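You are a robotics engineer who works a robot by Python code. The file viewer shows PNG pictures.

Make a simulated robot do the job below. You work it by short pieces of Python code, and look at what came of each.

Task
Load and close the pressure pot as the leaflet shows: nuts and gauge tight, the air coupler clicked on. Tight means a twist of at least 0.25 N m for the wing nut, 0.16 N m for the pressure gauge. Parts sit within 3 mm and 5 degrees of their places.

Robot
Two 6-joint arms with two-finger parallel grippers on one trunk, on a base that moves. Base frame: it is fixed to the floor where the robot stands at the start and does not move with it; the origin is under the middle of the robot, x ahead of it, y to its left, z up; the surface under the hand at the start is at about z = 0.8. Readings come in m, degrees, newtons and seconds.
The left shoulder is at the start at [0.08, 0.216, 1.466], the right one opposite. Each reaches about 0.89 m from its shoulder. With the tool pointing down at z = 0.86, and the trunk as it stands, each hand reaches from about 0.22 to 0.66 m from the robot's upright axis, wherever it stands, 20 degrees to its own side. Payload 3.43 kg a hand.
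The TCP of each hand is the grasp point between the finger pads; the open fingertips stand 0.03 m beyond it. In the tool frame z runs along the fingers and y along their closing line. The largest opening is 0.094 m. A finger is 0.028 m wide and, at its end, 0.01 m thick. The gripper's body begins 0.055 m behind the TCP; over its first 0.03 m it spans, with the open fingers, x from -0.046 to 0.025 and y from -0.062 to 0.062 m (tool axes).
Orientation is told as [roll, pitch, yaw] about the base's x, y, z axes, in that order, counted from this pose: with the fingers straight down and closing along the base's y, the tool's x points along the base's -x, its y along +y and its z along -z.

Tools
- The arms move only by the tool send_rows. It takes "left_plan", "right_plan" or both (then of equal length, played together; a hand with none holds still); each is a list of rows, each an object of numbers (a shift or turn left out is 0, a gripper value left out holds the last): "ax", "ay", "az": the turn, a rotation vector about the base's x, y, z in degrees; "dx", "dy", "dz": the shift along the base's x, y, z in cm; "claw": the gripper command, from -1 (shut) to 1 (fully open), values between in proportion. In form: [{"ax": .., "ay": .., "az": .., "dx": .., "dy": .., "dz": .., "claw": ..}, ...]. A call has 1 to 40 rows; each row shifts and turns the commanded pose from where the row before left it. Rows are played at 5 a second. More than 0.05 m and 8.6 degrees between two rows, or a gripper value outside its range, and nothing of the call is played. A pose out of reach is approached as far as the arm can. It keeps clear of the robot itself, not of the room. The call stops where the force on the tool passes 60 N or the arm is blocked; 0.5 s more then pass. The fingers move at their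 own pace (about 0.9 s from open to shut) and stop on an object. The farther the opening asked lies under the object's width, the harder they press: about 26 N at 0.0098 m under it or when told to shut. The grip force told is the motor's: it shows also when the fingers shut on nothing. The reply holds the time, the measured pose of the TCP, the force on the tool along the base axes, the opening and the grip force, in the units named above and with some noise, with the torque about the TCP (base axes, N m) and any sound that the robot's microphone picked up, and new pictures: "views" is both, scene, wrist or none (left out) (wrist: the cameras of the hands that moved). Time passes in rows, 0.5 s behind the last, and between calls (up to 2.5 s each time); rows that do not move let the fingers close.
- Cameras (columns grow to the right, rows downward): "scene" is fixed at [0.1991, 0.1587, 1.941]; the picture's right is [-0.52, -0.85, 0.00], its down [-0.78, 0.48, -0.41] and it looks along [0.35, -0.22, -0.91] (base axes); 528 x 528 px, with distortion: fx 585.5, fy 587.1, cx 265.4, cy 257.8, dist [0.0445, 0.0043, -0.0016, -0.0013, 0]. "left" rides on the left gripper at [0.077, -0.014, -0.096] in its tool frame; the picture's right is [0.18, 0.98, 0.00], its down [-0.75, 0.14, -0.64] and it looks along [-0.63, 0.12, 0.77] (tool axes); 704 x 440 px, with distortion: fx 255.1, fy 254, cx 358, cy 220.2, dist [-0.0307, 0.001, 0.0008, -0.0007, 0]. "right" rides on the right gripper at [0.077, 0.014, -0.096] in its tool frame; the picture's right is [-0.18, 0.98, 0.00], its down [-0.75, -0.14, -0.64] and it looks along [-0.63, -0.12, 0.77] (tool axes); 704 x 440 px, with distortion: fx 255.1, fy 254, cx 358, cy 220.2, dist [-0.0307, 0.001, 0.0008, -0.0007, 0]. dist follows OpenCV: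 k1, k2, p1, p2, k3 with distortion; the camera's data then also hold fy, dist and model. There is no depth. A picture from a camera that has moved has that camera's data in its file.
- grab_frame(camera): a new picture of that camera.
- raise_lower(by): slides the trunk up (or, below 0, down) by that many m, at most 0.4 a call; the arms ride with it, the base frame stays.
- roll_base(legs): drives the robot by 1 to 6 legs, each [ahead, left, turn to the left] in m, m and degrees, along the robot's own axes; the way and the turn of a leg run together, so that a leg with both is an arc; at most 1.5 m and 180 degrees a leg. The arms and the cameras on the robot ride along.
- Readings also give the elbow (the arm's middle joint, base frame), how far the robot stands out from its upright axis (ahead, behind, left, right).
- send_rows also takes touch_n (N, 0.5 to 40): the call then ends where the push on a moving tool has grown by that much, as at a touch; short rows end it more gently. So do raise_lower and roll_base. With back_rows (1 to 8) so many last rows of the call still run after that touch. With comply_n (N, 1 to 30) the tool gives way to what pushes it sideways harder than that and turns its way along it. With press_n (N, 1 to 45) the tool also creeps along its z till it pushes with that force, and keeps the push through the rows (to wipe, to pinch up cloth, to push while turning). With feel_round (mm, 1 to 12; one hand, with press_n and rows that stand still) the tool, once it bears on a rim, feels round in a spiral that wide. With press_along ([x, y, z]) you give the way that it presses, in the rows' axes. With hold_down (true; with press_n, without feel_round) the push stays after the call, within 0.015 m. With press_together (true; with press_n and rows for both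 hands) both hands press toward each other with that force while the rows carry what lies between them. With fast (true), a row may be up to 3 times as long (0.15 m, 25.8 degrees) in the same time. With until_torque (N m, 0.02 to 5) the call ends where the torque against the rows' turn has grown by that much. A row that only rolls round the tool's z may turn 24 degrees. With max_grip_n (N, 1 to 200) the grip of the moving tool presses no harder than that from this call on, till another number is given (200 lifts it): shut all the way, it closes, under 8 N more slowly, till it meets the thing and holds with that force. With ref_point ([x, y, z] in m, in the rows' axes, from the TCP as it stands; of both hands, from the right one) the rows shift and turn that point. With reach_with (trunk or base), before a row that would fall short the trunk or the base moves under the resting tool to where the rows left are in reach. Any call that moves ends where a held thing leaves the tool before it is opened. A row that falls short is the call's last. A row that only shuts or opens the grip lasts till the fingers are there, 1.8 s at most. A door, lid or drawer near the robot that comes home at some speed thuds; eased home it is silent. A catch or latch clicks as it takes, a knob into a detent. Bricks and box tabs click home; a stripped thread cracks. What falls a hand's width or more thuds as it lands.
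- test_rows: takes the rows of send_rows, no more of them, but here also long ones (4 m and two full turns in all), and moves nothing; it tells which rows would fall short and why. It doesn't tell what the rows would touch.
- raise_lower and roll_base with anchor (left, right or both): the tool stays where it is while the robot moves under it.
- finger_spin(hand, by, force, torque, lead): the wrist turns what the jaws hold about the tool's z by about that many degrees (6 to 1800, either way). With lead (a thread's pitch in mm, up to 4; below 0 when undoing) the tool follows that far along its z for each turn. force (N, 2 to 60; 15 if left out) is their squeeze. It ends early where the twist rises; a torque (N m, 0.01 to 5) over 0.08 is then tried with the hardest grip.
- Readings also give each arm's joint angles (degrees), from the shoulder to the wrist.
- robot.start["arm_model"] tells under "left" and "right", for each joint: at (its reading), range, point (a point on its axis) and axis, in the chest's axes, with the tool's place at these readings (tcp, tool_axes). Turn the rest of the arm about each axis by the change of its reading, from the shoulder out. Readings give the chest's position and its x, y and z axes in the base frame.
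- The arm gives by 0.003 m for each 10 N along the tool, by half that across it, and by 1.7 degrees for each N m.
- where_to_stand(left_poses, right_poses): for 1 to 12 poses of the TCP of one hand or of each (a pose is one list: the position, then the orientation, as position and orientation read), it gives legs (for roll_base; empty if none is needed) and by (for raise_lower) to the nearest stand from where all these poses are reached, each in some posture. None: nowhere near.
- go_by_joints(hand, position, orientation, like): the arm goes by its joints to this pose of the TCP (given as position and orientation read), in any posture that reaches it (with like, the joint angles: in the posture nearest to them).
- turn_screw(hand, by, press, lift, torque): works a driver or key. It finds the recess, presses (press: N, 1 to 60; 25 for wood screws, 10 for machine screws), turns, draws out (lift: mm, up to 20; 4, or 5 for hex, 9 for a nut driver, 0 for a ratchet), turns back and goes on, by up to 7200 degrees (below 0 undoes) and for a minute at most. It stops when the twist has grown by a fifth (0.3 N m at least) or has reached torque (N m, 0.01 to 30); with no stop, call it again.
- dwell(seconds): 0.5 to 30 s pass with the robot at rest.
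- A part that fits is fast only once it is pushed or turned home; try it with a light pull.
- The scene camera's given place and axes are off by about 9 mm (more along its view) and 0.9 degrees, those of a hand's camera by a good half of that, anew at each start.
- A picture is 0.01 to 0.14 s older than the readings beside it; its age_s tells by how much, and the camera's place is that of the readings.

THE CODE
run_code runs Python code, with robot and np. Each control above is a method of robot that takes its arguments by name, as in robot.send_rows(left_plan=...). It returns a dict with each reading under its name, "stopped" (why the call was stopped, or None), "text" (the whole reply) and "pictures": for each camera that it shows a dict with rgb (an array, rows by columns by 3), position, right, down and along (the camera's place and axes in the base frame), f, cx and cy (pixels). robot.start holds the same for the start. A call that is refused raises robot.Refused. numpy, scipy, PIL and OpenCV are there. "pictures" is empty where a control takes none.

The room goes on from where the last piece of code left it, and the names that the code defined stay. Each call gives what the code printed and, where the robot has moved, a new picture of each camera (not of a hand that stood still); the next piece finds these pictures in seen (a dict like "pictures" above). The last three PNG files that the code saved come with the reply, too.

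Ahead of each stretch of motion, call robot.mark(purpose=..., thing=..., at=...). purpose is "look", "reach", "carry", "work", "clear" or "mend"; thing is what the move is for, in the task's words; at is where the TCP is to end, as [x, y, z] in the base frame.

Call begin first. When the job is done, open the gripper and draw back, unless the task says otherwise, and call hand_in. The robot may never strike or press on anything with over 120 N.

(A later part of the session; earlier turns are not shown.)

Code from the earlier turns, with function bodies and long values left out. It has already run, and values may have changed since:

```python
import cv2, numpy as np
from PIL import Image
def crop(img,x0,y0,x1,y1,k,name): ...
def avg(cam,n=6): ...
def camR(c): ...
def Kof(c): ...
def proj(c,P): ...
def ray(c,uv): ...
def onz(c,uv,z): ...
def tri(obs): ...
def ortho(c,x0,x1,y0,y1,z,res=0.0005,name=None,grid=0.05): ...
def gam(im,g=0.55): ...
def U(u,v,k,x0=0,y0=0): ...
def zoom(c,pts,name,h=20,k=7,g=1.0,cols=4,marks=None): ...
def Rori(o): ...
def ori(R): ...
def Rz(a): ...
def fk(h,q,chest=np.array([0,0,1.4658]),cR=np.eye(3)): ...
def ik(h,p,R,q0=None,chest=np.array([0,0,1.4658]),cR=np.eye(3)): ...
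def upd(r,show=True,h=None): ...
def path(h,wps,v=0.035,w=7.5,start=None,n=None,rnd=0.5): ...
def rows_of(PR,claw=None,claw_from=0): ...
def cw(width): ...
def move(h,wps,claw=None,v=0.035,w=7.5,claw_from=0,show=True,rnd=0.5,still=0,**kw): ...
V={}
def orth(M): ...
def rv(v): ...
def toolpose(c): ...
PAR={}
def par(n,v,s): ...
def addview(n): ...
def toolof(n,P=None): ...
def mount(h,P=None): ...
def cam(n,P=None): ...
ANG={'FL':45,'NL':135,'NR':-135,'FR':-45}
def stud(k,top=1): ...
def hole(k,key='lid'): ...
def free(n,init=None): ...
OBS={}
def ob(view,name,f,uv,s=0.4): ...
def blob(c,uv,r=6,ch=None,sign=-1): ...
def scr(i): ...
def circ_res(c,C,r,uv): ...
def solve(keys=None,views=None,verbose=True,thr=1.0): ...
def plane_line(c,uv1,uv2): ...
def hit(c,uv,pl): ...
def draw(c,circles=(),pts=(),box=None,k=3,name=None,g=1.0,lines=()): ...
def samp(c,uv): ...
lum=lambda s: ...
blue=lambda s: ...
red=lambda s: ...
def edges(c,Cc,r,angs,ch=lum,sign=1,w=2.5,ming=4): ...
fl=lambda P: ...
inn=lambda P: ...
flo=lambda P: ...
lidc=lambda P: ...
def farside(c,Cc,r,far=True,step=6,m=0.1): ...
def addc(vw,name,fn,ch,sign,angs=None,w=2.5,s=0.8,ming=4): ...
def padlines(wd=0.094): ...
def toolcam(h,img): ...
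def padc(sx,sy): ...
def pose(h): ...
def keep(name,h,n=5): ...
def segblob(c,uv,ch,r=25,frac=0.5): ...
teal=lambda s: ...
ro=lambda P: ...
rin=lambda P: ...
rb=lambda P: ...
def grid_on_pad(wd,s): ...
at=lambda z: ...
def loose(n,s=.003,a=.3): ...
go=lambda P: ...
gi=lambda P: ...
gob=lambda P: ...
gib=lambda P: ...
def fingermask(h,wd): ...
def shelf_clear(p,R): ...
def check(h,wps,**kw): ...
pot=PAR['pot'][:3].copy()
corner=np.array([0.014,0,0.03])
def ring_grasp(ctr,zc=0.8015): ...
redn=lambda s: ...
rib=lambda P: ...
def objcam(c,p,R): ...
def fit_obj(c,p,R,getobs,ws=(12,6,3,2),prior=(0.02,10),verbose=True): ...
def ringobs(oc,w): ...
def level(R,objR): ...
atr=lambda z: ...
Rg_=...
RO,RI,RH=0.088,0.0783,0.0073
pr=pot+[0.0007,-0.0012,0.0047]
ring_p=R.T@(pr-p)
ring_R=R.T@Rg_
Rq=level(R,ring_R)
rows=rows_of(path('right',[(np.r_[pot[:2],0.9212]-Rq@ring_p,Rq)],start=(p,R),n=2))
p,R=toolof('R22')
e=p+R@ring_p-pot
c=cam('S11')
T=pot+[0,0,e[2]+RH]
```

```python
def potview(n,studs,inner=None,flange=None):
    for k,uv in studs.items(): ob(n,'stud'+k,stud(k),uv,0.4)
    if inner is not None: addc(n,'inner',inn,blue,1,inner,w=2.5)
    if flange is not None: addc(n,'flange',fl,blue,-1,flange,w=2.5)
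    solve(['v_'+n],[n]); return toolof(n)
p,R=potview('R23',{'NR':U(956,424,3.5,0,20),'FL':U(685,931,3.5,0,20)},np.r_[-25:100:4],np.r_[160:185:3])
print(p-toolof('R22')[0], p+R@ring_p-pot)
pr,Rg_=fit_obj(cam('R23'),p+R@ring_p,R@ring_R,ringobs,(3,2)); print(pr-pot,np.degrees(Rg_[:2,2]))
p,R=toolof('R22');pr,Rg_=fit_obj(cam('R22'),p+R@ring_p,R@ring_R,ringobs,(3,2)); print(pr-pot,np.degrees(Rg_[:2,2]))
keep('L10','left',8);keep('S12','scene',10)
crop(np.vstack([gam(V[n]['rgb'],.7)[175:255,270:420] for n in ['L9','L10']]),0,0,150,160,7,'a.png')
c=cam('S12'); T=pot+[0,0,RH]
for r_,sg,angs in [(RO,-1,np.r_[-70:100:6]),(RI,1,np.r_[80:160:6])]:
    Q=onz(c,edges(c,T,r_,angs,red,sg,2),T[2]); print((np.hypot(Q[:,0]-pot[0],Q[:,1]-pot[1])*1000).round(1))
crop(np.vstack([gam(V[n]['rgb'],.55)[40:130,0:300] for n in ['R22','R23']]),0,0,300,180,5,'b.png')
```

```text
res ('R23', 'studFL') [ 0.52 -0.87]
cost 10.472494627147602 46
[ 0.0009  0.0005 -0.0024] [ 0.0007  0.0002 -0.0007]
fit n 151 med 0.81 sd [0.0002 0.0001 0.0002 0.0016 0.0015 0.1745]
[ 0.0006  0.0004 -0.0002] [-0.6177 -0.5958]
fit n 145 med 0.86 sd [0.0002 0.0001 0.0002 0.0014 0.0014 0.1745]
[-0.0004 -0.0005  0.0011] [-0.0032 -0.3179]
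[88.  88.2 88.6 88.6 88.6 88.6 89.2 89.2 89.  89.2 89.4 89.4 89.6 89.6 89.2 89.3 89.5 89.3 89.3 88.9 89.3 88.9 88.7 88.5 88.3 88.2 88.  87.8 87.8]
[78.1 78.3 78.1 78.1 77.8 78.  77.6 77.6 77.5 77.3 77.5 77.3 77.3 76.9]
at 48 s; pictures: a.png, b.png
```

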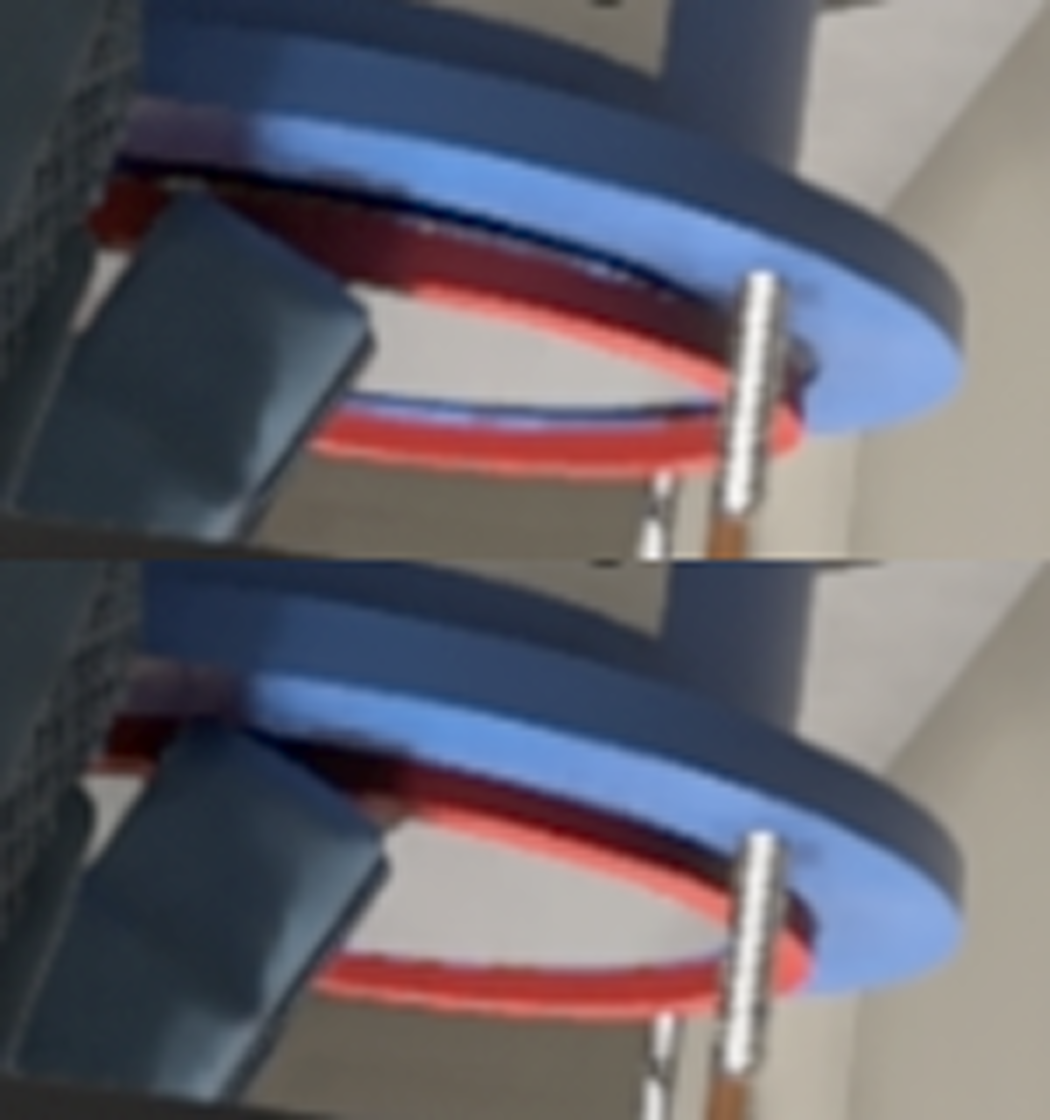

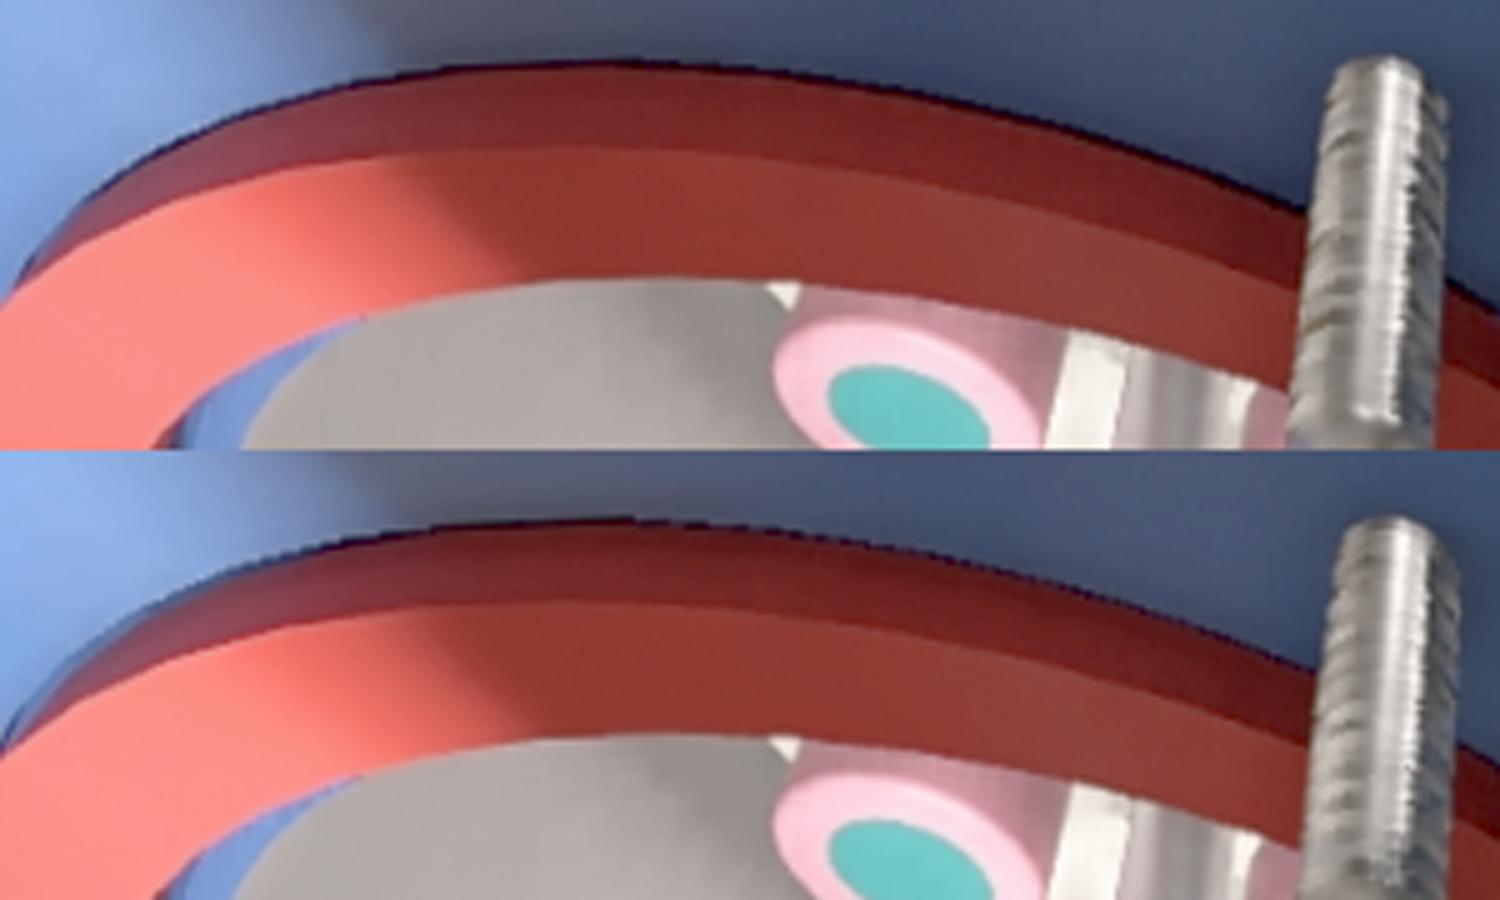

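```python
upd(robot.send_rows(right_plan=[{'dx':-0.07,'dy':-0.04}]),h='right')
keep('R24','right')
def track(a,b,uv,r=10,s=12):
    u,v=int(round(uv[0])),int(round(uv[1])); A=cv2.copyMakeBorder(a['rgb'],60,60,60,60,cv2.BORDER_REPLICATE);B=cv2.copyMakeBorder(b['rgb'],60,60,60,60,cv2.BORDER_REPLICATE)
    t=cv2.resize(A[v+60-r:v+61+r,u+60-r:u+61+r],None,fx=5,fy=5,interpolation=cv2.INTER_CUBIC); im=cv2.resize(B[v+60-r-s:v+61+r+s,u+60-r-s:u+61+r+s],None,fx=5,fy=5,interpolation=cv2.INTER_CUBIC)
    m=cv2.matchTemplate(im,t,cv2.TM_CCOEFF_NORMED); _,mx,_,l=cv2.minMaxLoc(m); return np.array(uv)+np.array(l)/5-s
p,R=potview('R24',{k:track(V['R23'],V['R24'],OBS[('R23','stud'+k)][1]) for k in ['NR','FL']},np.r_[-25:100:4],np.r_[160:185:3])
print(p-toolof('R23')[0])
pr,Rg_=fit_obj(cam('R24'),p+R@ring_p,R@ring_R,ringobs,(3,2)); print(pr-pot,np.degrees(Rg_[:2,2]))
crop(np.vstack([gam(V[n]['rgb'],.55)[40:270,0:380] for n in ['R23','R24']]),0,0,380,460,3,'b.png')
```

```text
t: 48.3
right_position: [0.4375, 0.1372, 0.9538]
right_orientation: [0.2, -25.1, 83.7]
right_ft_force: [1.7, 0.0, 0.3]
right_wrist_torque: [0.01, -0.09, 0.0]
right_grip_width: 0.0077
right_finger_force: 26.1
right_joint angles: [-37.5, 15.9, 0.0, 99.2, 18.1, -96.9, -41.3]
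right joints allow a turn about the tool's z of: [210.0, -130.0]
robot x, y, heading: [-0.001, 0.003, -0.1]
chest position: [0.0011, 0.0008, 1.3761]
cost 10.796110060968472 46
[-0. -0. -0.]
fit n 150 med 0.82 sd [0.0002 0.0001 0.0002 0.0014 0.0014 0.1745]
[ 0.0007  0.0005 -0.0003] [-0.6076 -0.6823]
at 48 s; pictures: scene, b.png
```

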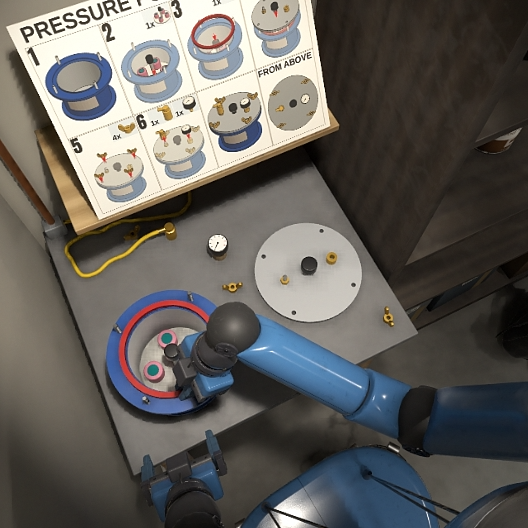

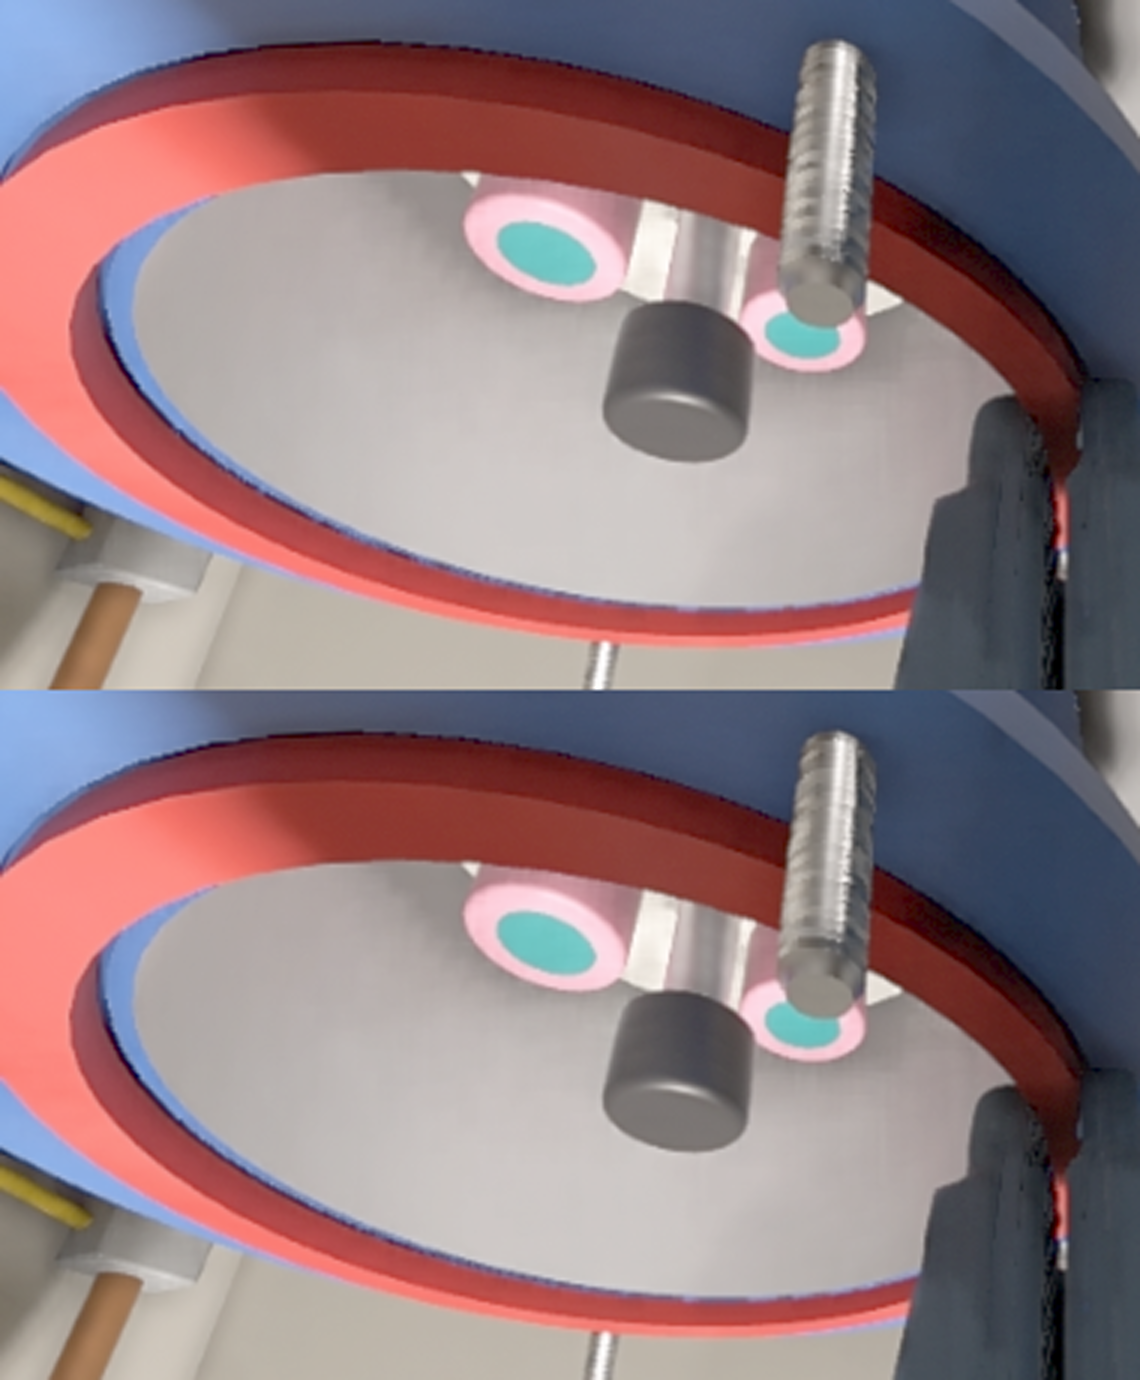

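```python
robot.mark(purpose='clear',thing='seal ring',at=[0.437,0.137,0.968])
upd(robot.send_rows(right_plan=[{'dx':0.03,'dy':0.01,'claw':cw(0.02)},{'claw':cw(0.02)},{'dz':0.4},{'dz':0.6}]),h='right')
keep('R25','right');keep('S13','scene',10);keep('L11','left',8)
fingermask('right',.02)
draw(cam('R25'),[],[stud(k)(PAR) for k in ANG],(0,10,420,290),3.5,'a.png',.6);
crop(np.vstack([gam(V[n]['rgb'],.7)[175:255,270:420] for n in ['L10','L11']]),0,0,150,160,7,'b.png')
```

```text
t: 50.4
right_position: [0.4353, 0.139, 0.963]
right_orientation: [0.3, -24.7, 83.7]
right_ft_force: [0.1, -0.3, -0.3]
right_wrist_torque: [0.0, 0.01, 0.05]
right_grip_width: 0.0199
right_finger_force: 0.0
right_joint angles: [-37.6, 16.6, 0.0, 100.2, 17.9, -98.9, -40.6]
right joints allow a turn about the tool's z of: [210.0, -130.0]
robot x, y, heading: [-0.0014, 0.003, -0.1]
chest position: [0.0008, 0.0006, 1.3762]
at 50 s; pictures: scene, right, a.png, b.png
```

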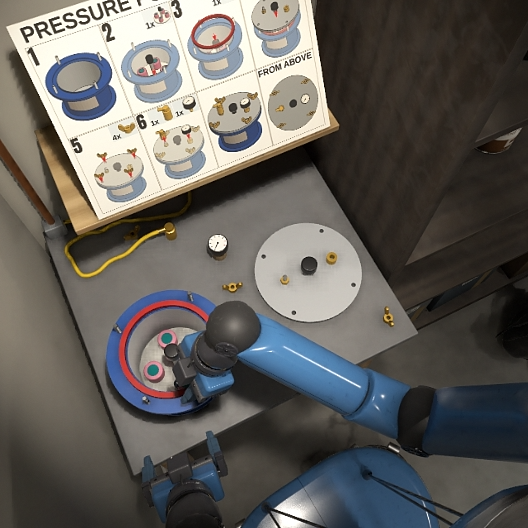

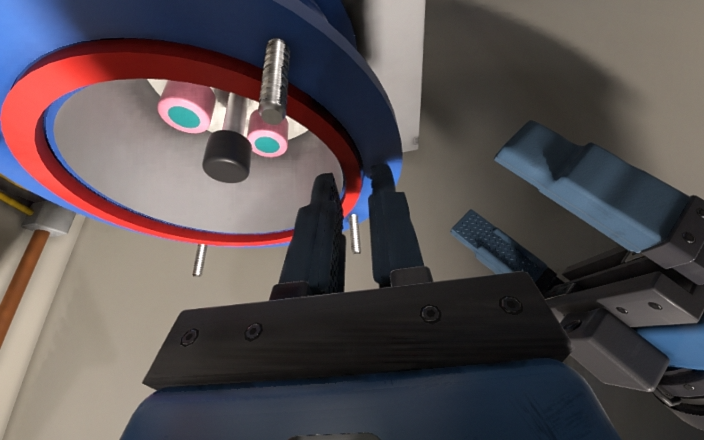

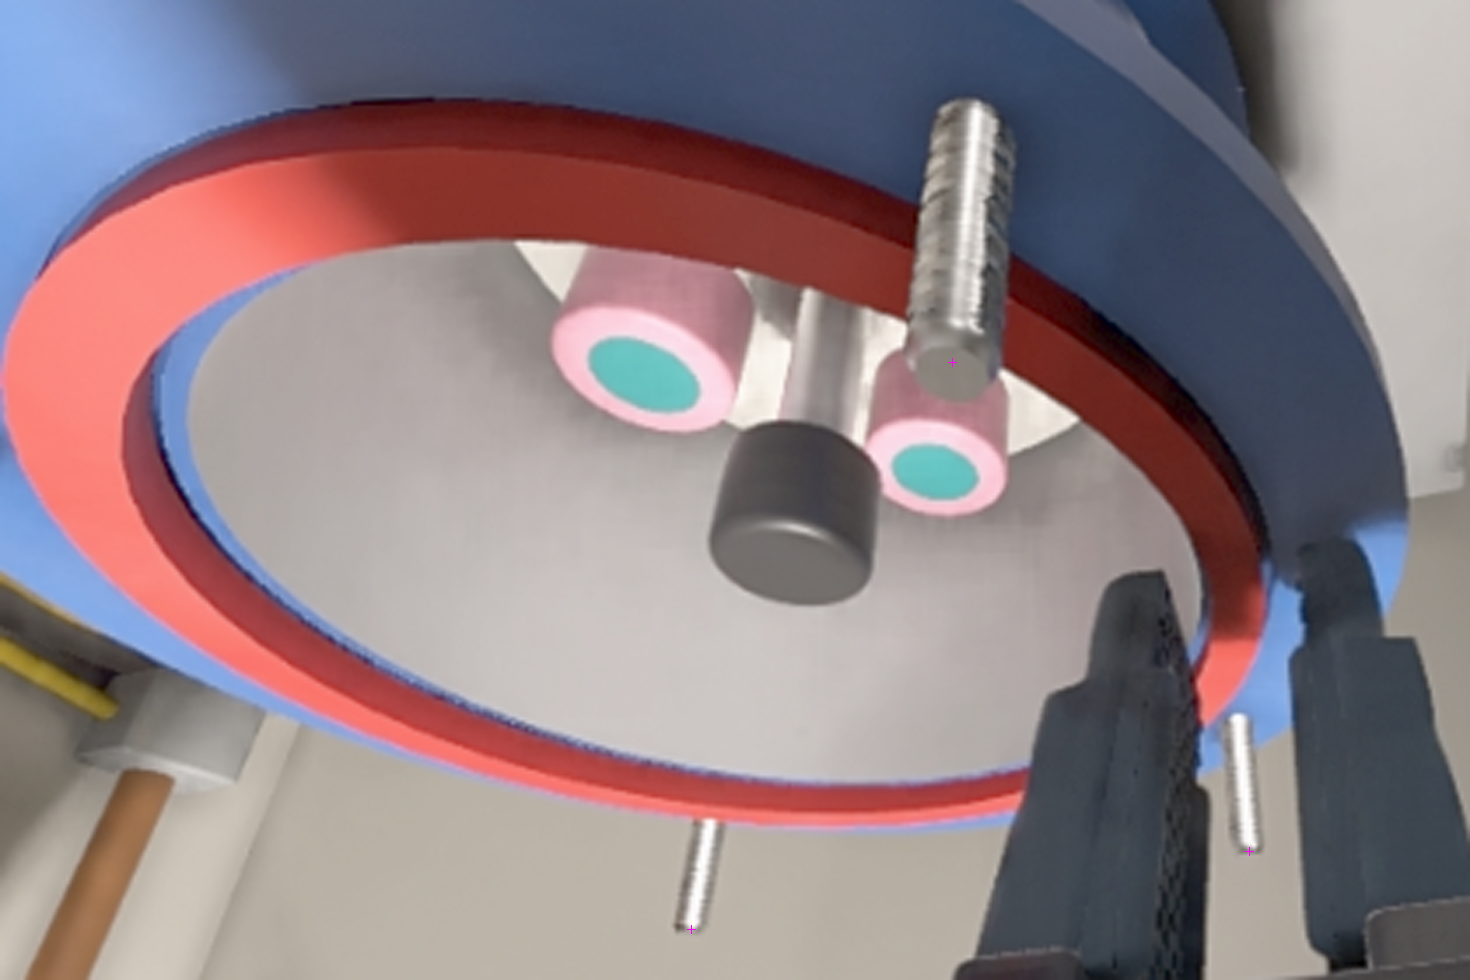

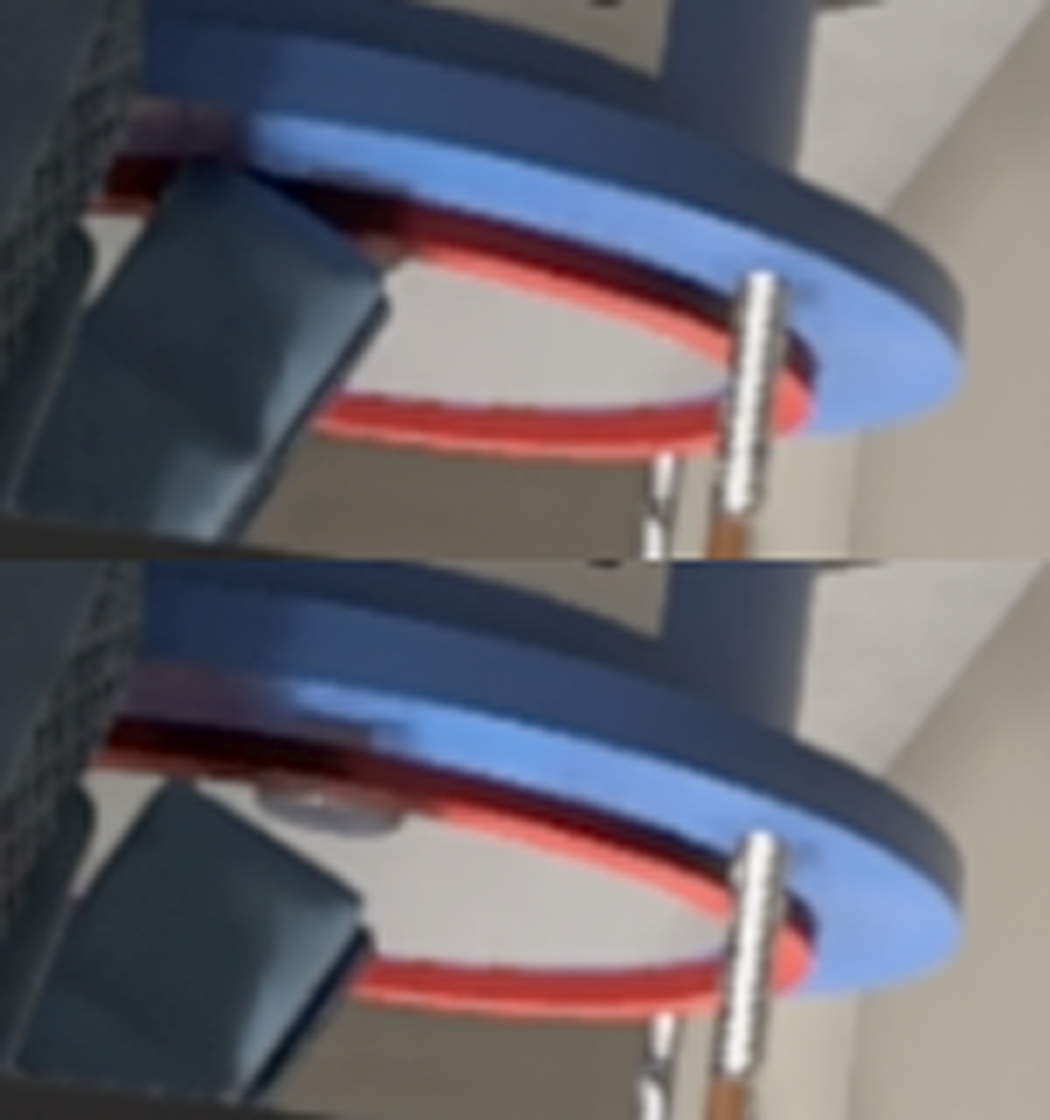

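```python
def ringstate(n,ref):
    c=cam(n); st={}
    for k in ['NR','FL','NL']:
        if (ref,'stud'+k) in OBS:
            uv0=OBS[(ref,'stud'+k)][1]; st[k]=track(V[ref],V[n],uv0,8,25)
    return st
p,R=potview('R25',{'NR':U(952,374,3.5,0,10),'FL':U(689,929,3.5,0,10),'NL':U(1250,851,3.5,0,10)},np.r_[-25:100:4],np.r_[160:185:3])
pr,Rg_=fit_obj(cam('R25'),pot.copy(),np.eye(3),ringobs,(4,3,2)); print(pr-pot,np.degrees(Rg_[:2,2]))
print('corner',p+R@corner-pot)
robot.mark(purpose='work',thing='seal ring',at=[0.436,0.138,0.957])
upd(robot.send_rows(right_plan=[{'claw':-1}]),False)
upd(robot.send_rows(right_plan=[{'dx':0}]*7,press_n=15,press_along=[0,0,-1]),h='right')
keep('R26','right');keep('L12','left',8)
draw(cam('R26'),[],[stud(k)(PAR) for k in ANG],(0,10,420,290),3.5,'a.png',.6);
crop(np.vstack([gam(V[n]['rgb'],.7)[175:255,270:420] for n in ['L11','L12']]),0,0,150,160,7,'b.png')
```

```text
cir ('R25', 'inner') 27 0.25 0.31
cost 12.046239766655164 45
fit n 161 med 0.6 sd [0.0001 0.0001 0.0001 0.002  0.0013 0.1745]
[ 0.0014  0.0004 -0.0011] [-1.1654 -0.4302]
corner [-0.0831  0.0007  0.0097]
t: 52.6
right_position: [0.4369, 0.1377, 0.9567]
right_orientation: [0.1, -25.0, 83.8]
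right_ft_force: [-1.5, -1.8, 14.8]
right_mean force: [-0.92, -1.09, 11.82]
right_wrist_torque: [-0.04, 0.0, 0.01]
right_grip_width: 0.0
right_finger_force: 21.1
right_joint angles: [-37.5, 16.4, 0.0, 99.3, 18.0, -97.6, -41.1]
right joints allow a turn about the tool's z of: [210.0, -130.0]
robot x, y, heading: [-0.0011, 0.003, -0.1]
chest position: [-0.0015, -0.0008, 1.3758]
at 53 s; pictures: scene, right, a.png, b.png
```

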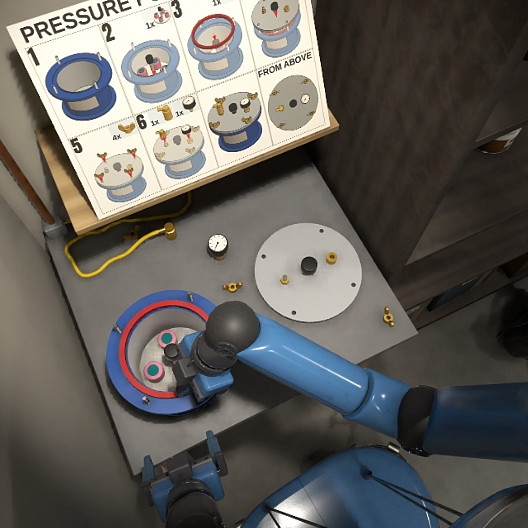

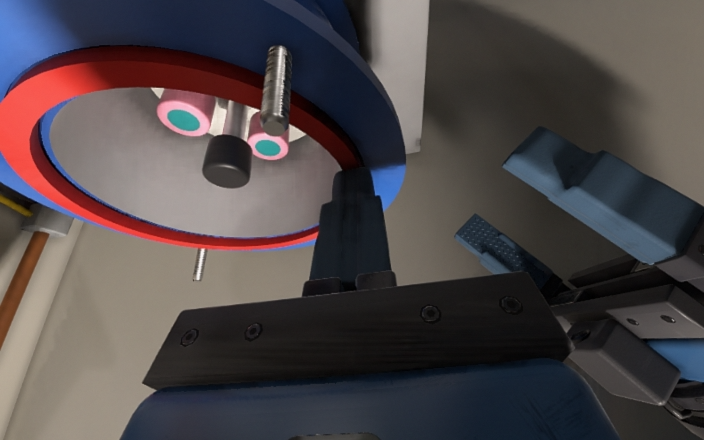

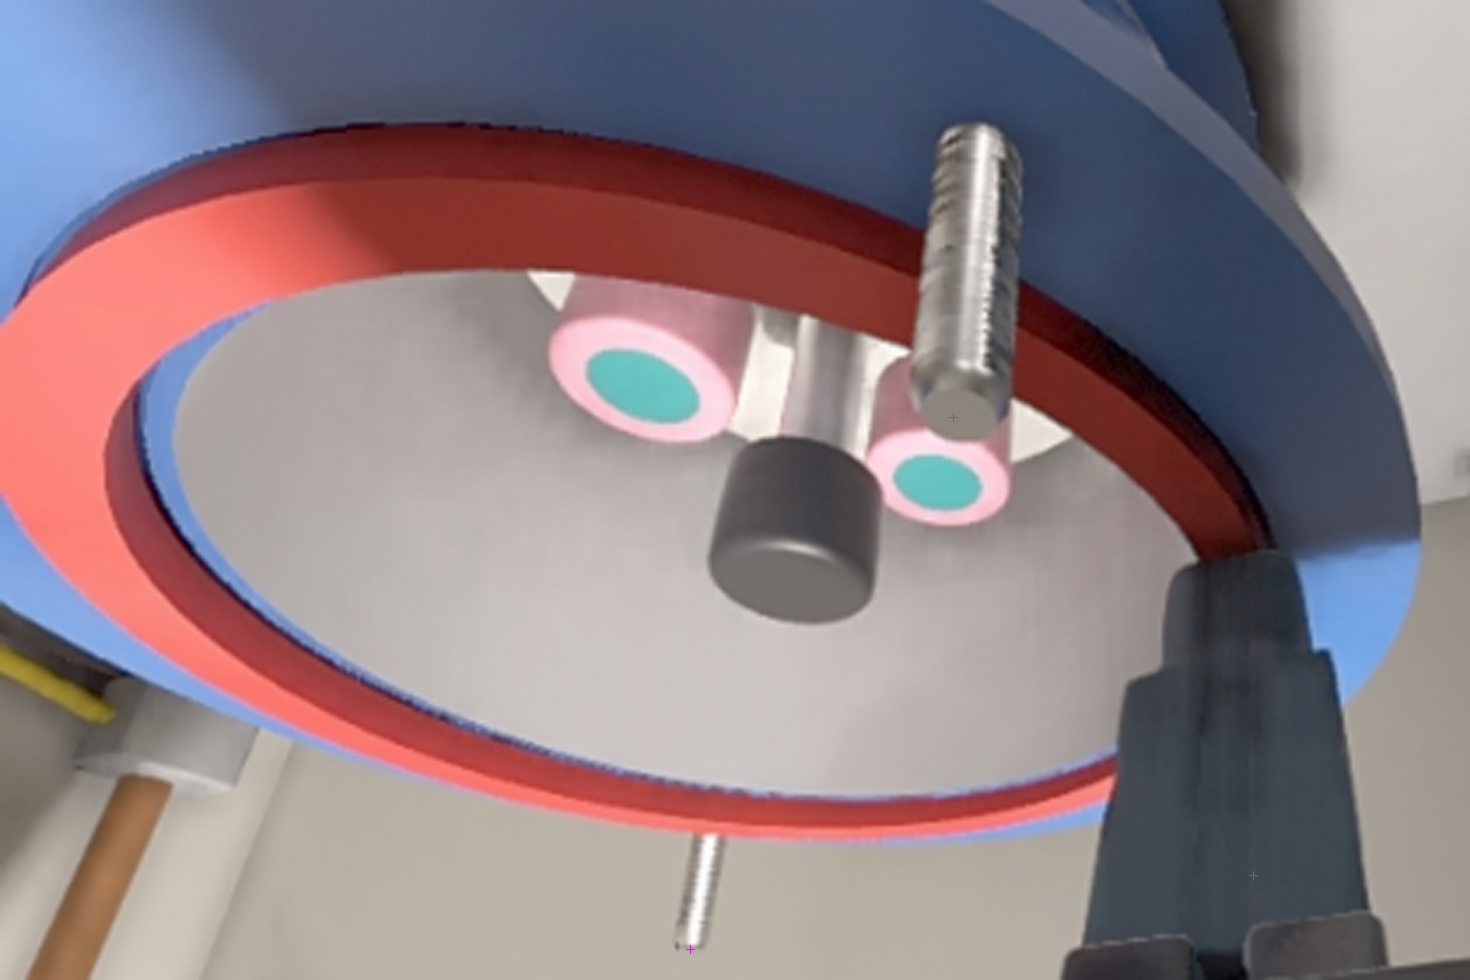

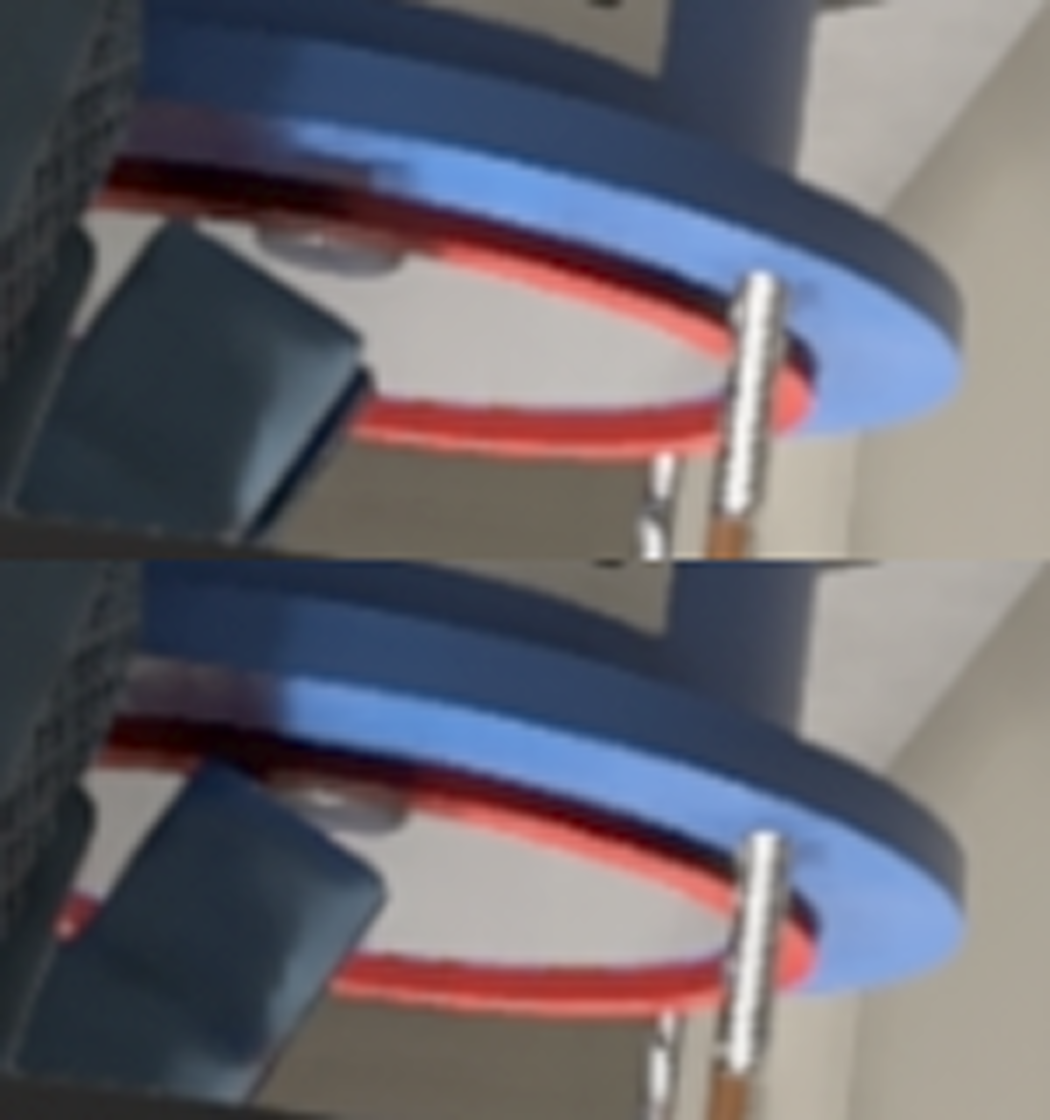

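```python
upd(robot.send_rows(right_plan=[{'dx':-0.1,'dy':-0.035}]*5,press_n=7,press_along=[0,0,-1]),h='right')
keep('R27','right');keep('L13','left',8)
fingermask('right',.0)
potview('R26',{'NR':U(958,414,3.5,0,10),'FL':U(688,945,3.5,0,10)},np.r_[-25:100:4],np.r_[160:185:3])
potview('R27',ringstate('R27','R26'),np.r_[-25:100:4],np.r_[160:185:3])
for n in ['R26','R27']:
    pr,Rg_=fit_obj(cam(n),pot-[0,0,.002],np.eye(3),ringobs,(4,3,2)); print(pr-pot,np.degrees(Rg_[:2,2]),toolof(n)[0])
draw(cam('R27'),[],[stud(k)(PAR) for k in ANG],(0,10,420,290),3.5,'a.png',.6);
crop(np.vstack([gam(V[n]['rgb'],.7)[175:255,270:420] for n in ['L12','L13']]),0,0,150,160,7,'b.png')
```

```text
t: 54.0
right_position: [0.4337, 0.1359, 0.958]
right_orientation: [-0.4, -25.3, 83.9]
right_ft_force: [3.2, 0.9, 6.7]
right_wrist_torque: [0.03, -0.12, 0.01]
right_grip_width: 0.0
right_finger_force: 20.9
right_joint angles: [-37.7, 15.4, 0.0, 100.8, 17.8, -97.6, -40.8]
right joints allow a turn about the tool's z of: [210.0, -130.0]
robot x, y, heading: [-0.0011, 0.003, -0.1]
chest position: [0.0003, -0.0004, 1.3755]
cost 9.1623028546264 50
  res ('R27', 'studNR') [-21.77   0.62]
  cir ('R27', 'flange') 8 0.96 1.14
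cost 201.21678794868657 50
fit n 153 med 0.73 sd [0.0002 0.0001 0.0002 0.0018 0.0018 0.1745]
[ 0.0009  0.0008 -0.0009] [-0.9674 -0.4515] [0.4369 0.1376 0.9576]
fit n 125 med 0.59 sd [0.0003 0.0001 0.0002 0.0012 0.0019 0.1745]
[-0.0018 -0.0002  0.002 ] [0.1071 0.4307] [0.4355 0.1349 0.9608]
at 54 s; pictures: scene, right, a.png, b.png
```

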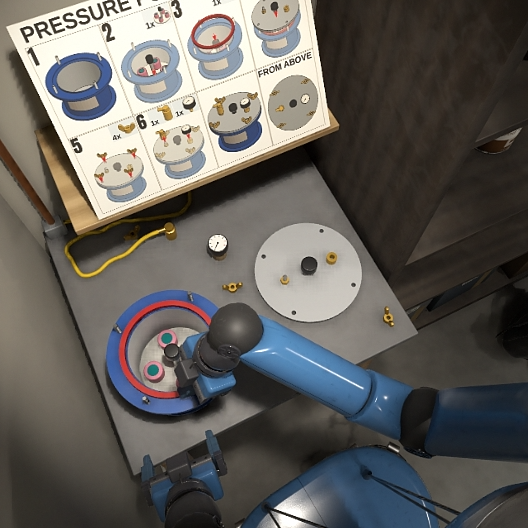

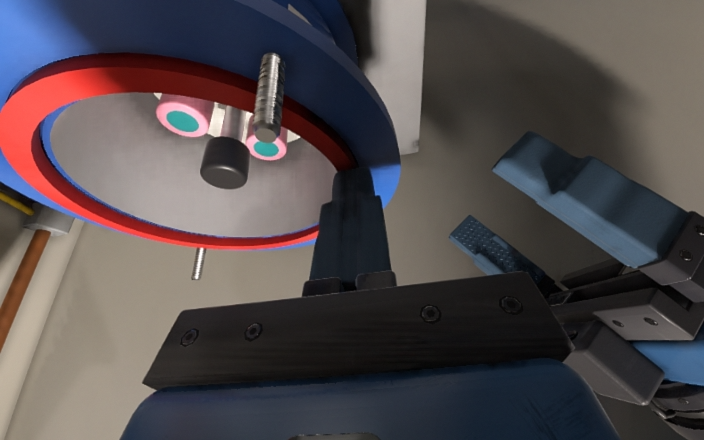

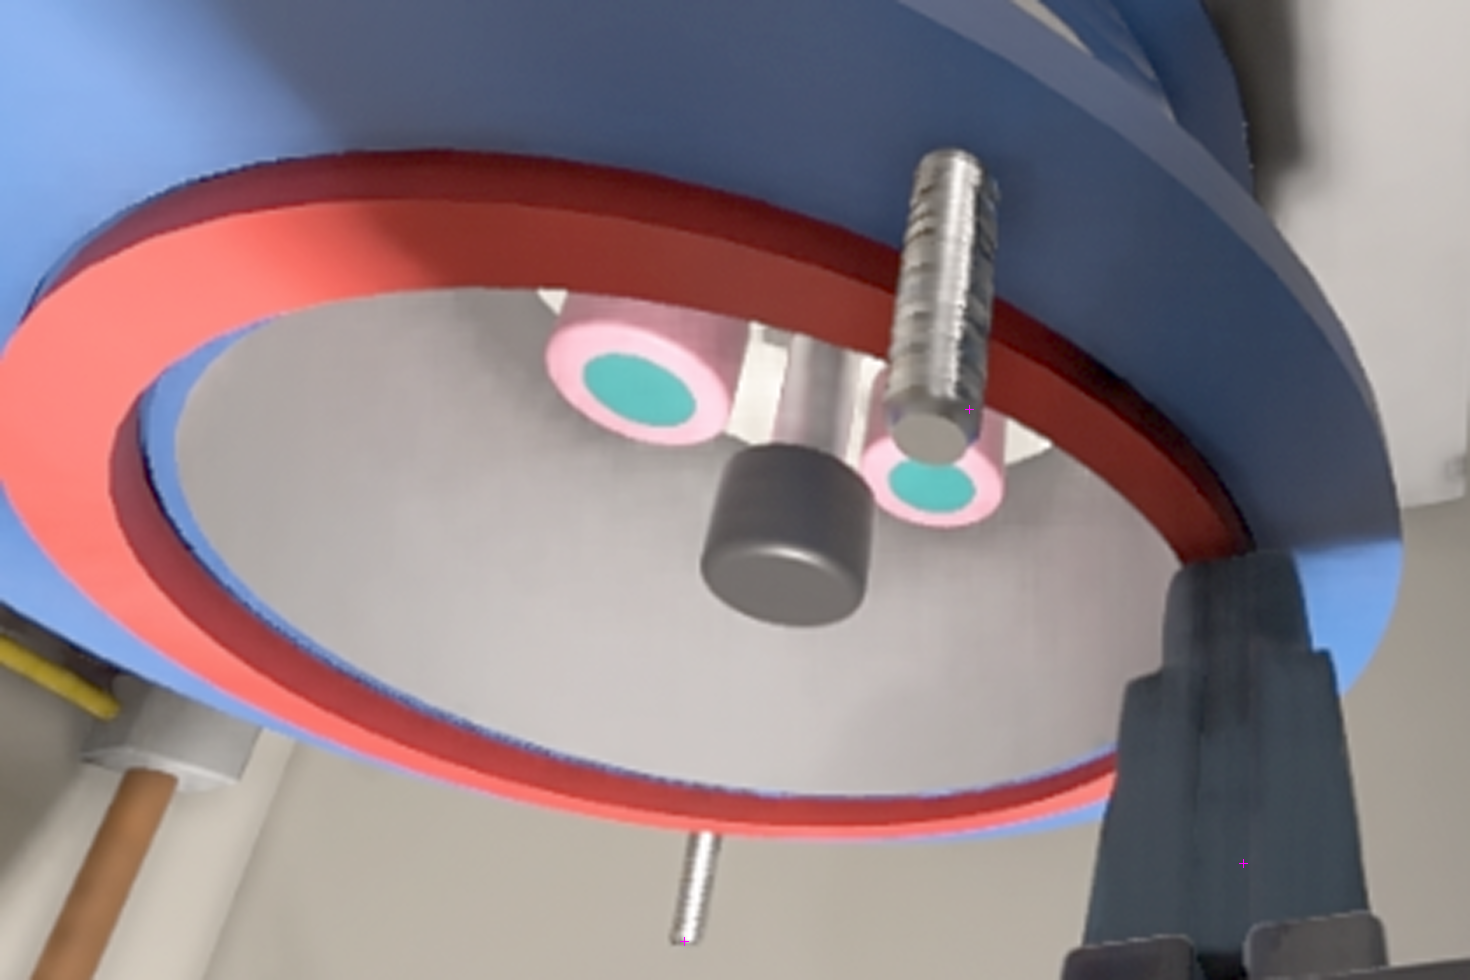

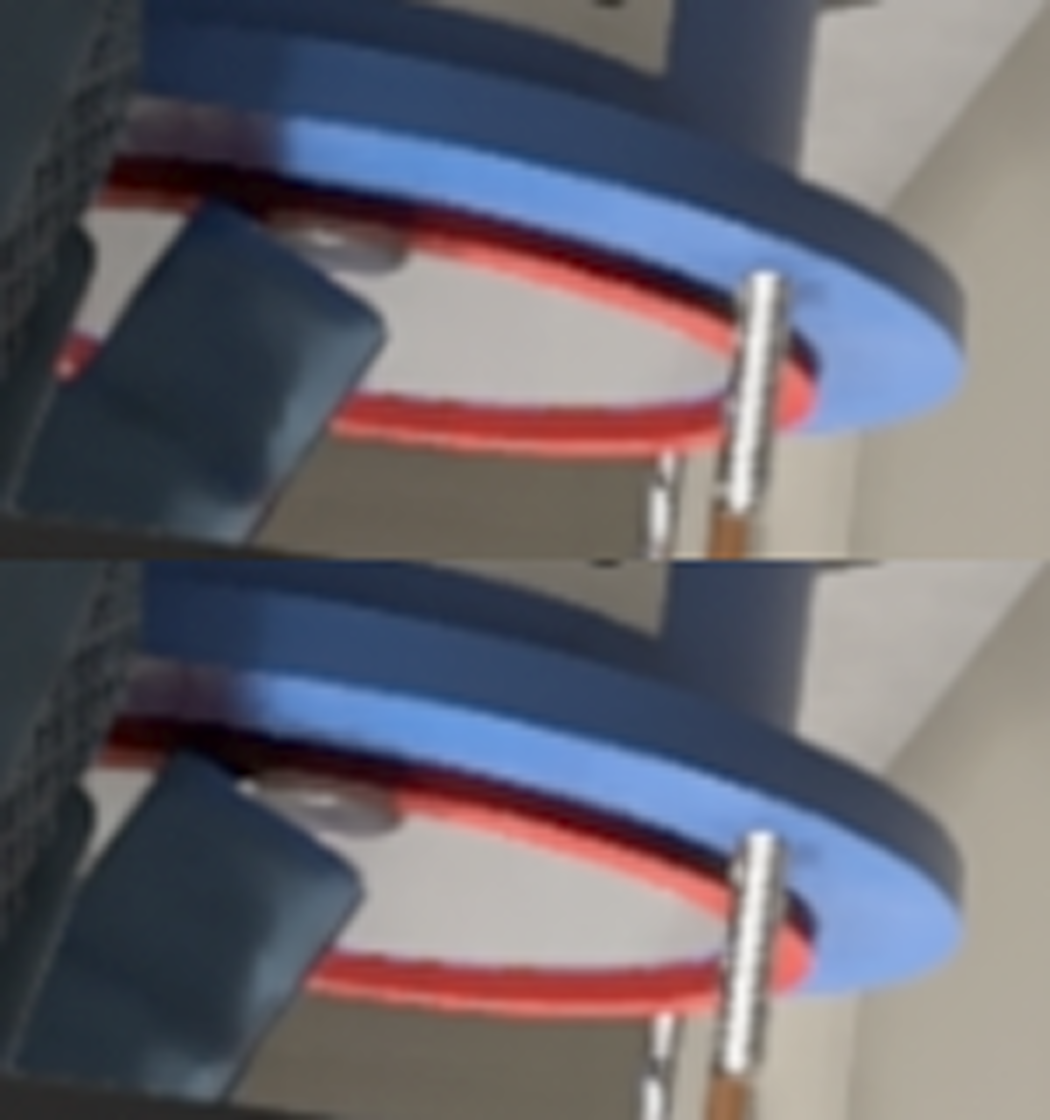

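```python
PAR['v_R27'][:]=0
potview('R27',{'NR':U(930,438,3.5,0,10),'FL':U(683,942,3.5,0,10)})
potview('R27',{},np.r_[-25:100:4],np.r_[160:185:3])
pr,Rg_=fit_obj(cam('R27'),pot-[0,0,.002],np.eye(3),ringobs,(4,3,2)); print(pr-pot,np.degrees(Rg_[:2,2]),toolof('R27')[0])
keep('S14','scene',12)
def polar(c,ctr,z,r0=.068,r1=.098,a0=-180,a1=180):
    a=np.radians(np.arange(a0,a1,0.25)); r=np.arange(r1,r0,-0.0002); A,Rr_=np.meshgrid(a,r)
    uv=proj(c,np.c_[ctr[0]+(Rr_*np.cos(A)).ravel(),ctr[1]+(Rr_*np.sin(A)).ravel(),np.full(A.size,z)]).astype(np.float32)
    im=cv2.remap(gam(c['rgb'],.7),uv[:,0].reshape(A.shape),uv[:,1].reshape(A.shape),cv2.INTER_CUBIC)
    for rr in (.088,.0783): im[int(round((r1-rr)/.0002)),::8]=(0,255,0)
    return im
Image.fromarray(np.vstack([polar(cam(n),pot,0.9243) for n in ['S13','S14','R25','R26','R27']])).save('a.png')
draw(cam('R27'),[(pot+[0,0,.0043],RO),(pot+[0,0,.0043],RI)],[],(0,40,400,270),3.8,'b.png',.6);
```

```text
res ('R27', 'studFL') [ 0.67 -0.75]
cost 11.006449916477665 50
  res ('R27', 'studFL') [ 0.67 -0.76]
cost 10.873661816293497 50
fit n 156 med 0.78 sd [0.0002 0.0001 0.0002 0.0019 0.0017 0.1745]
[ 0.0009  0.0006 -0.0007] [-1.0373 -0.4305] [0.4333 0.136  0.9579]
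at 54 s; pictures: a.png, b.png
```

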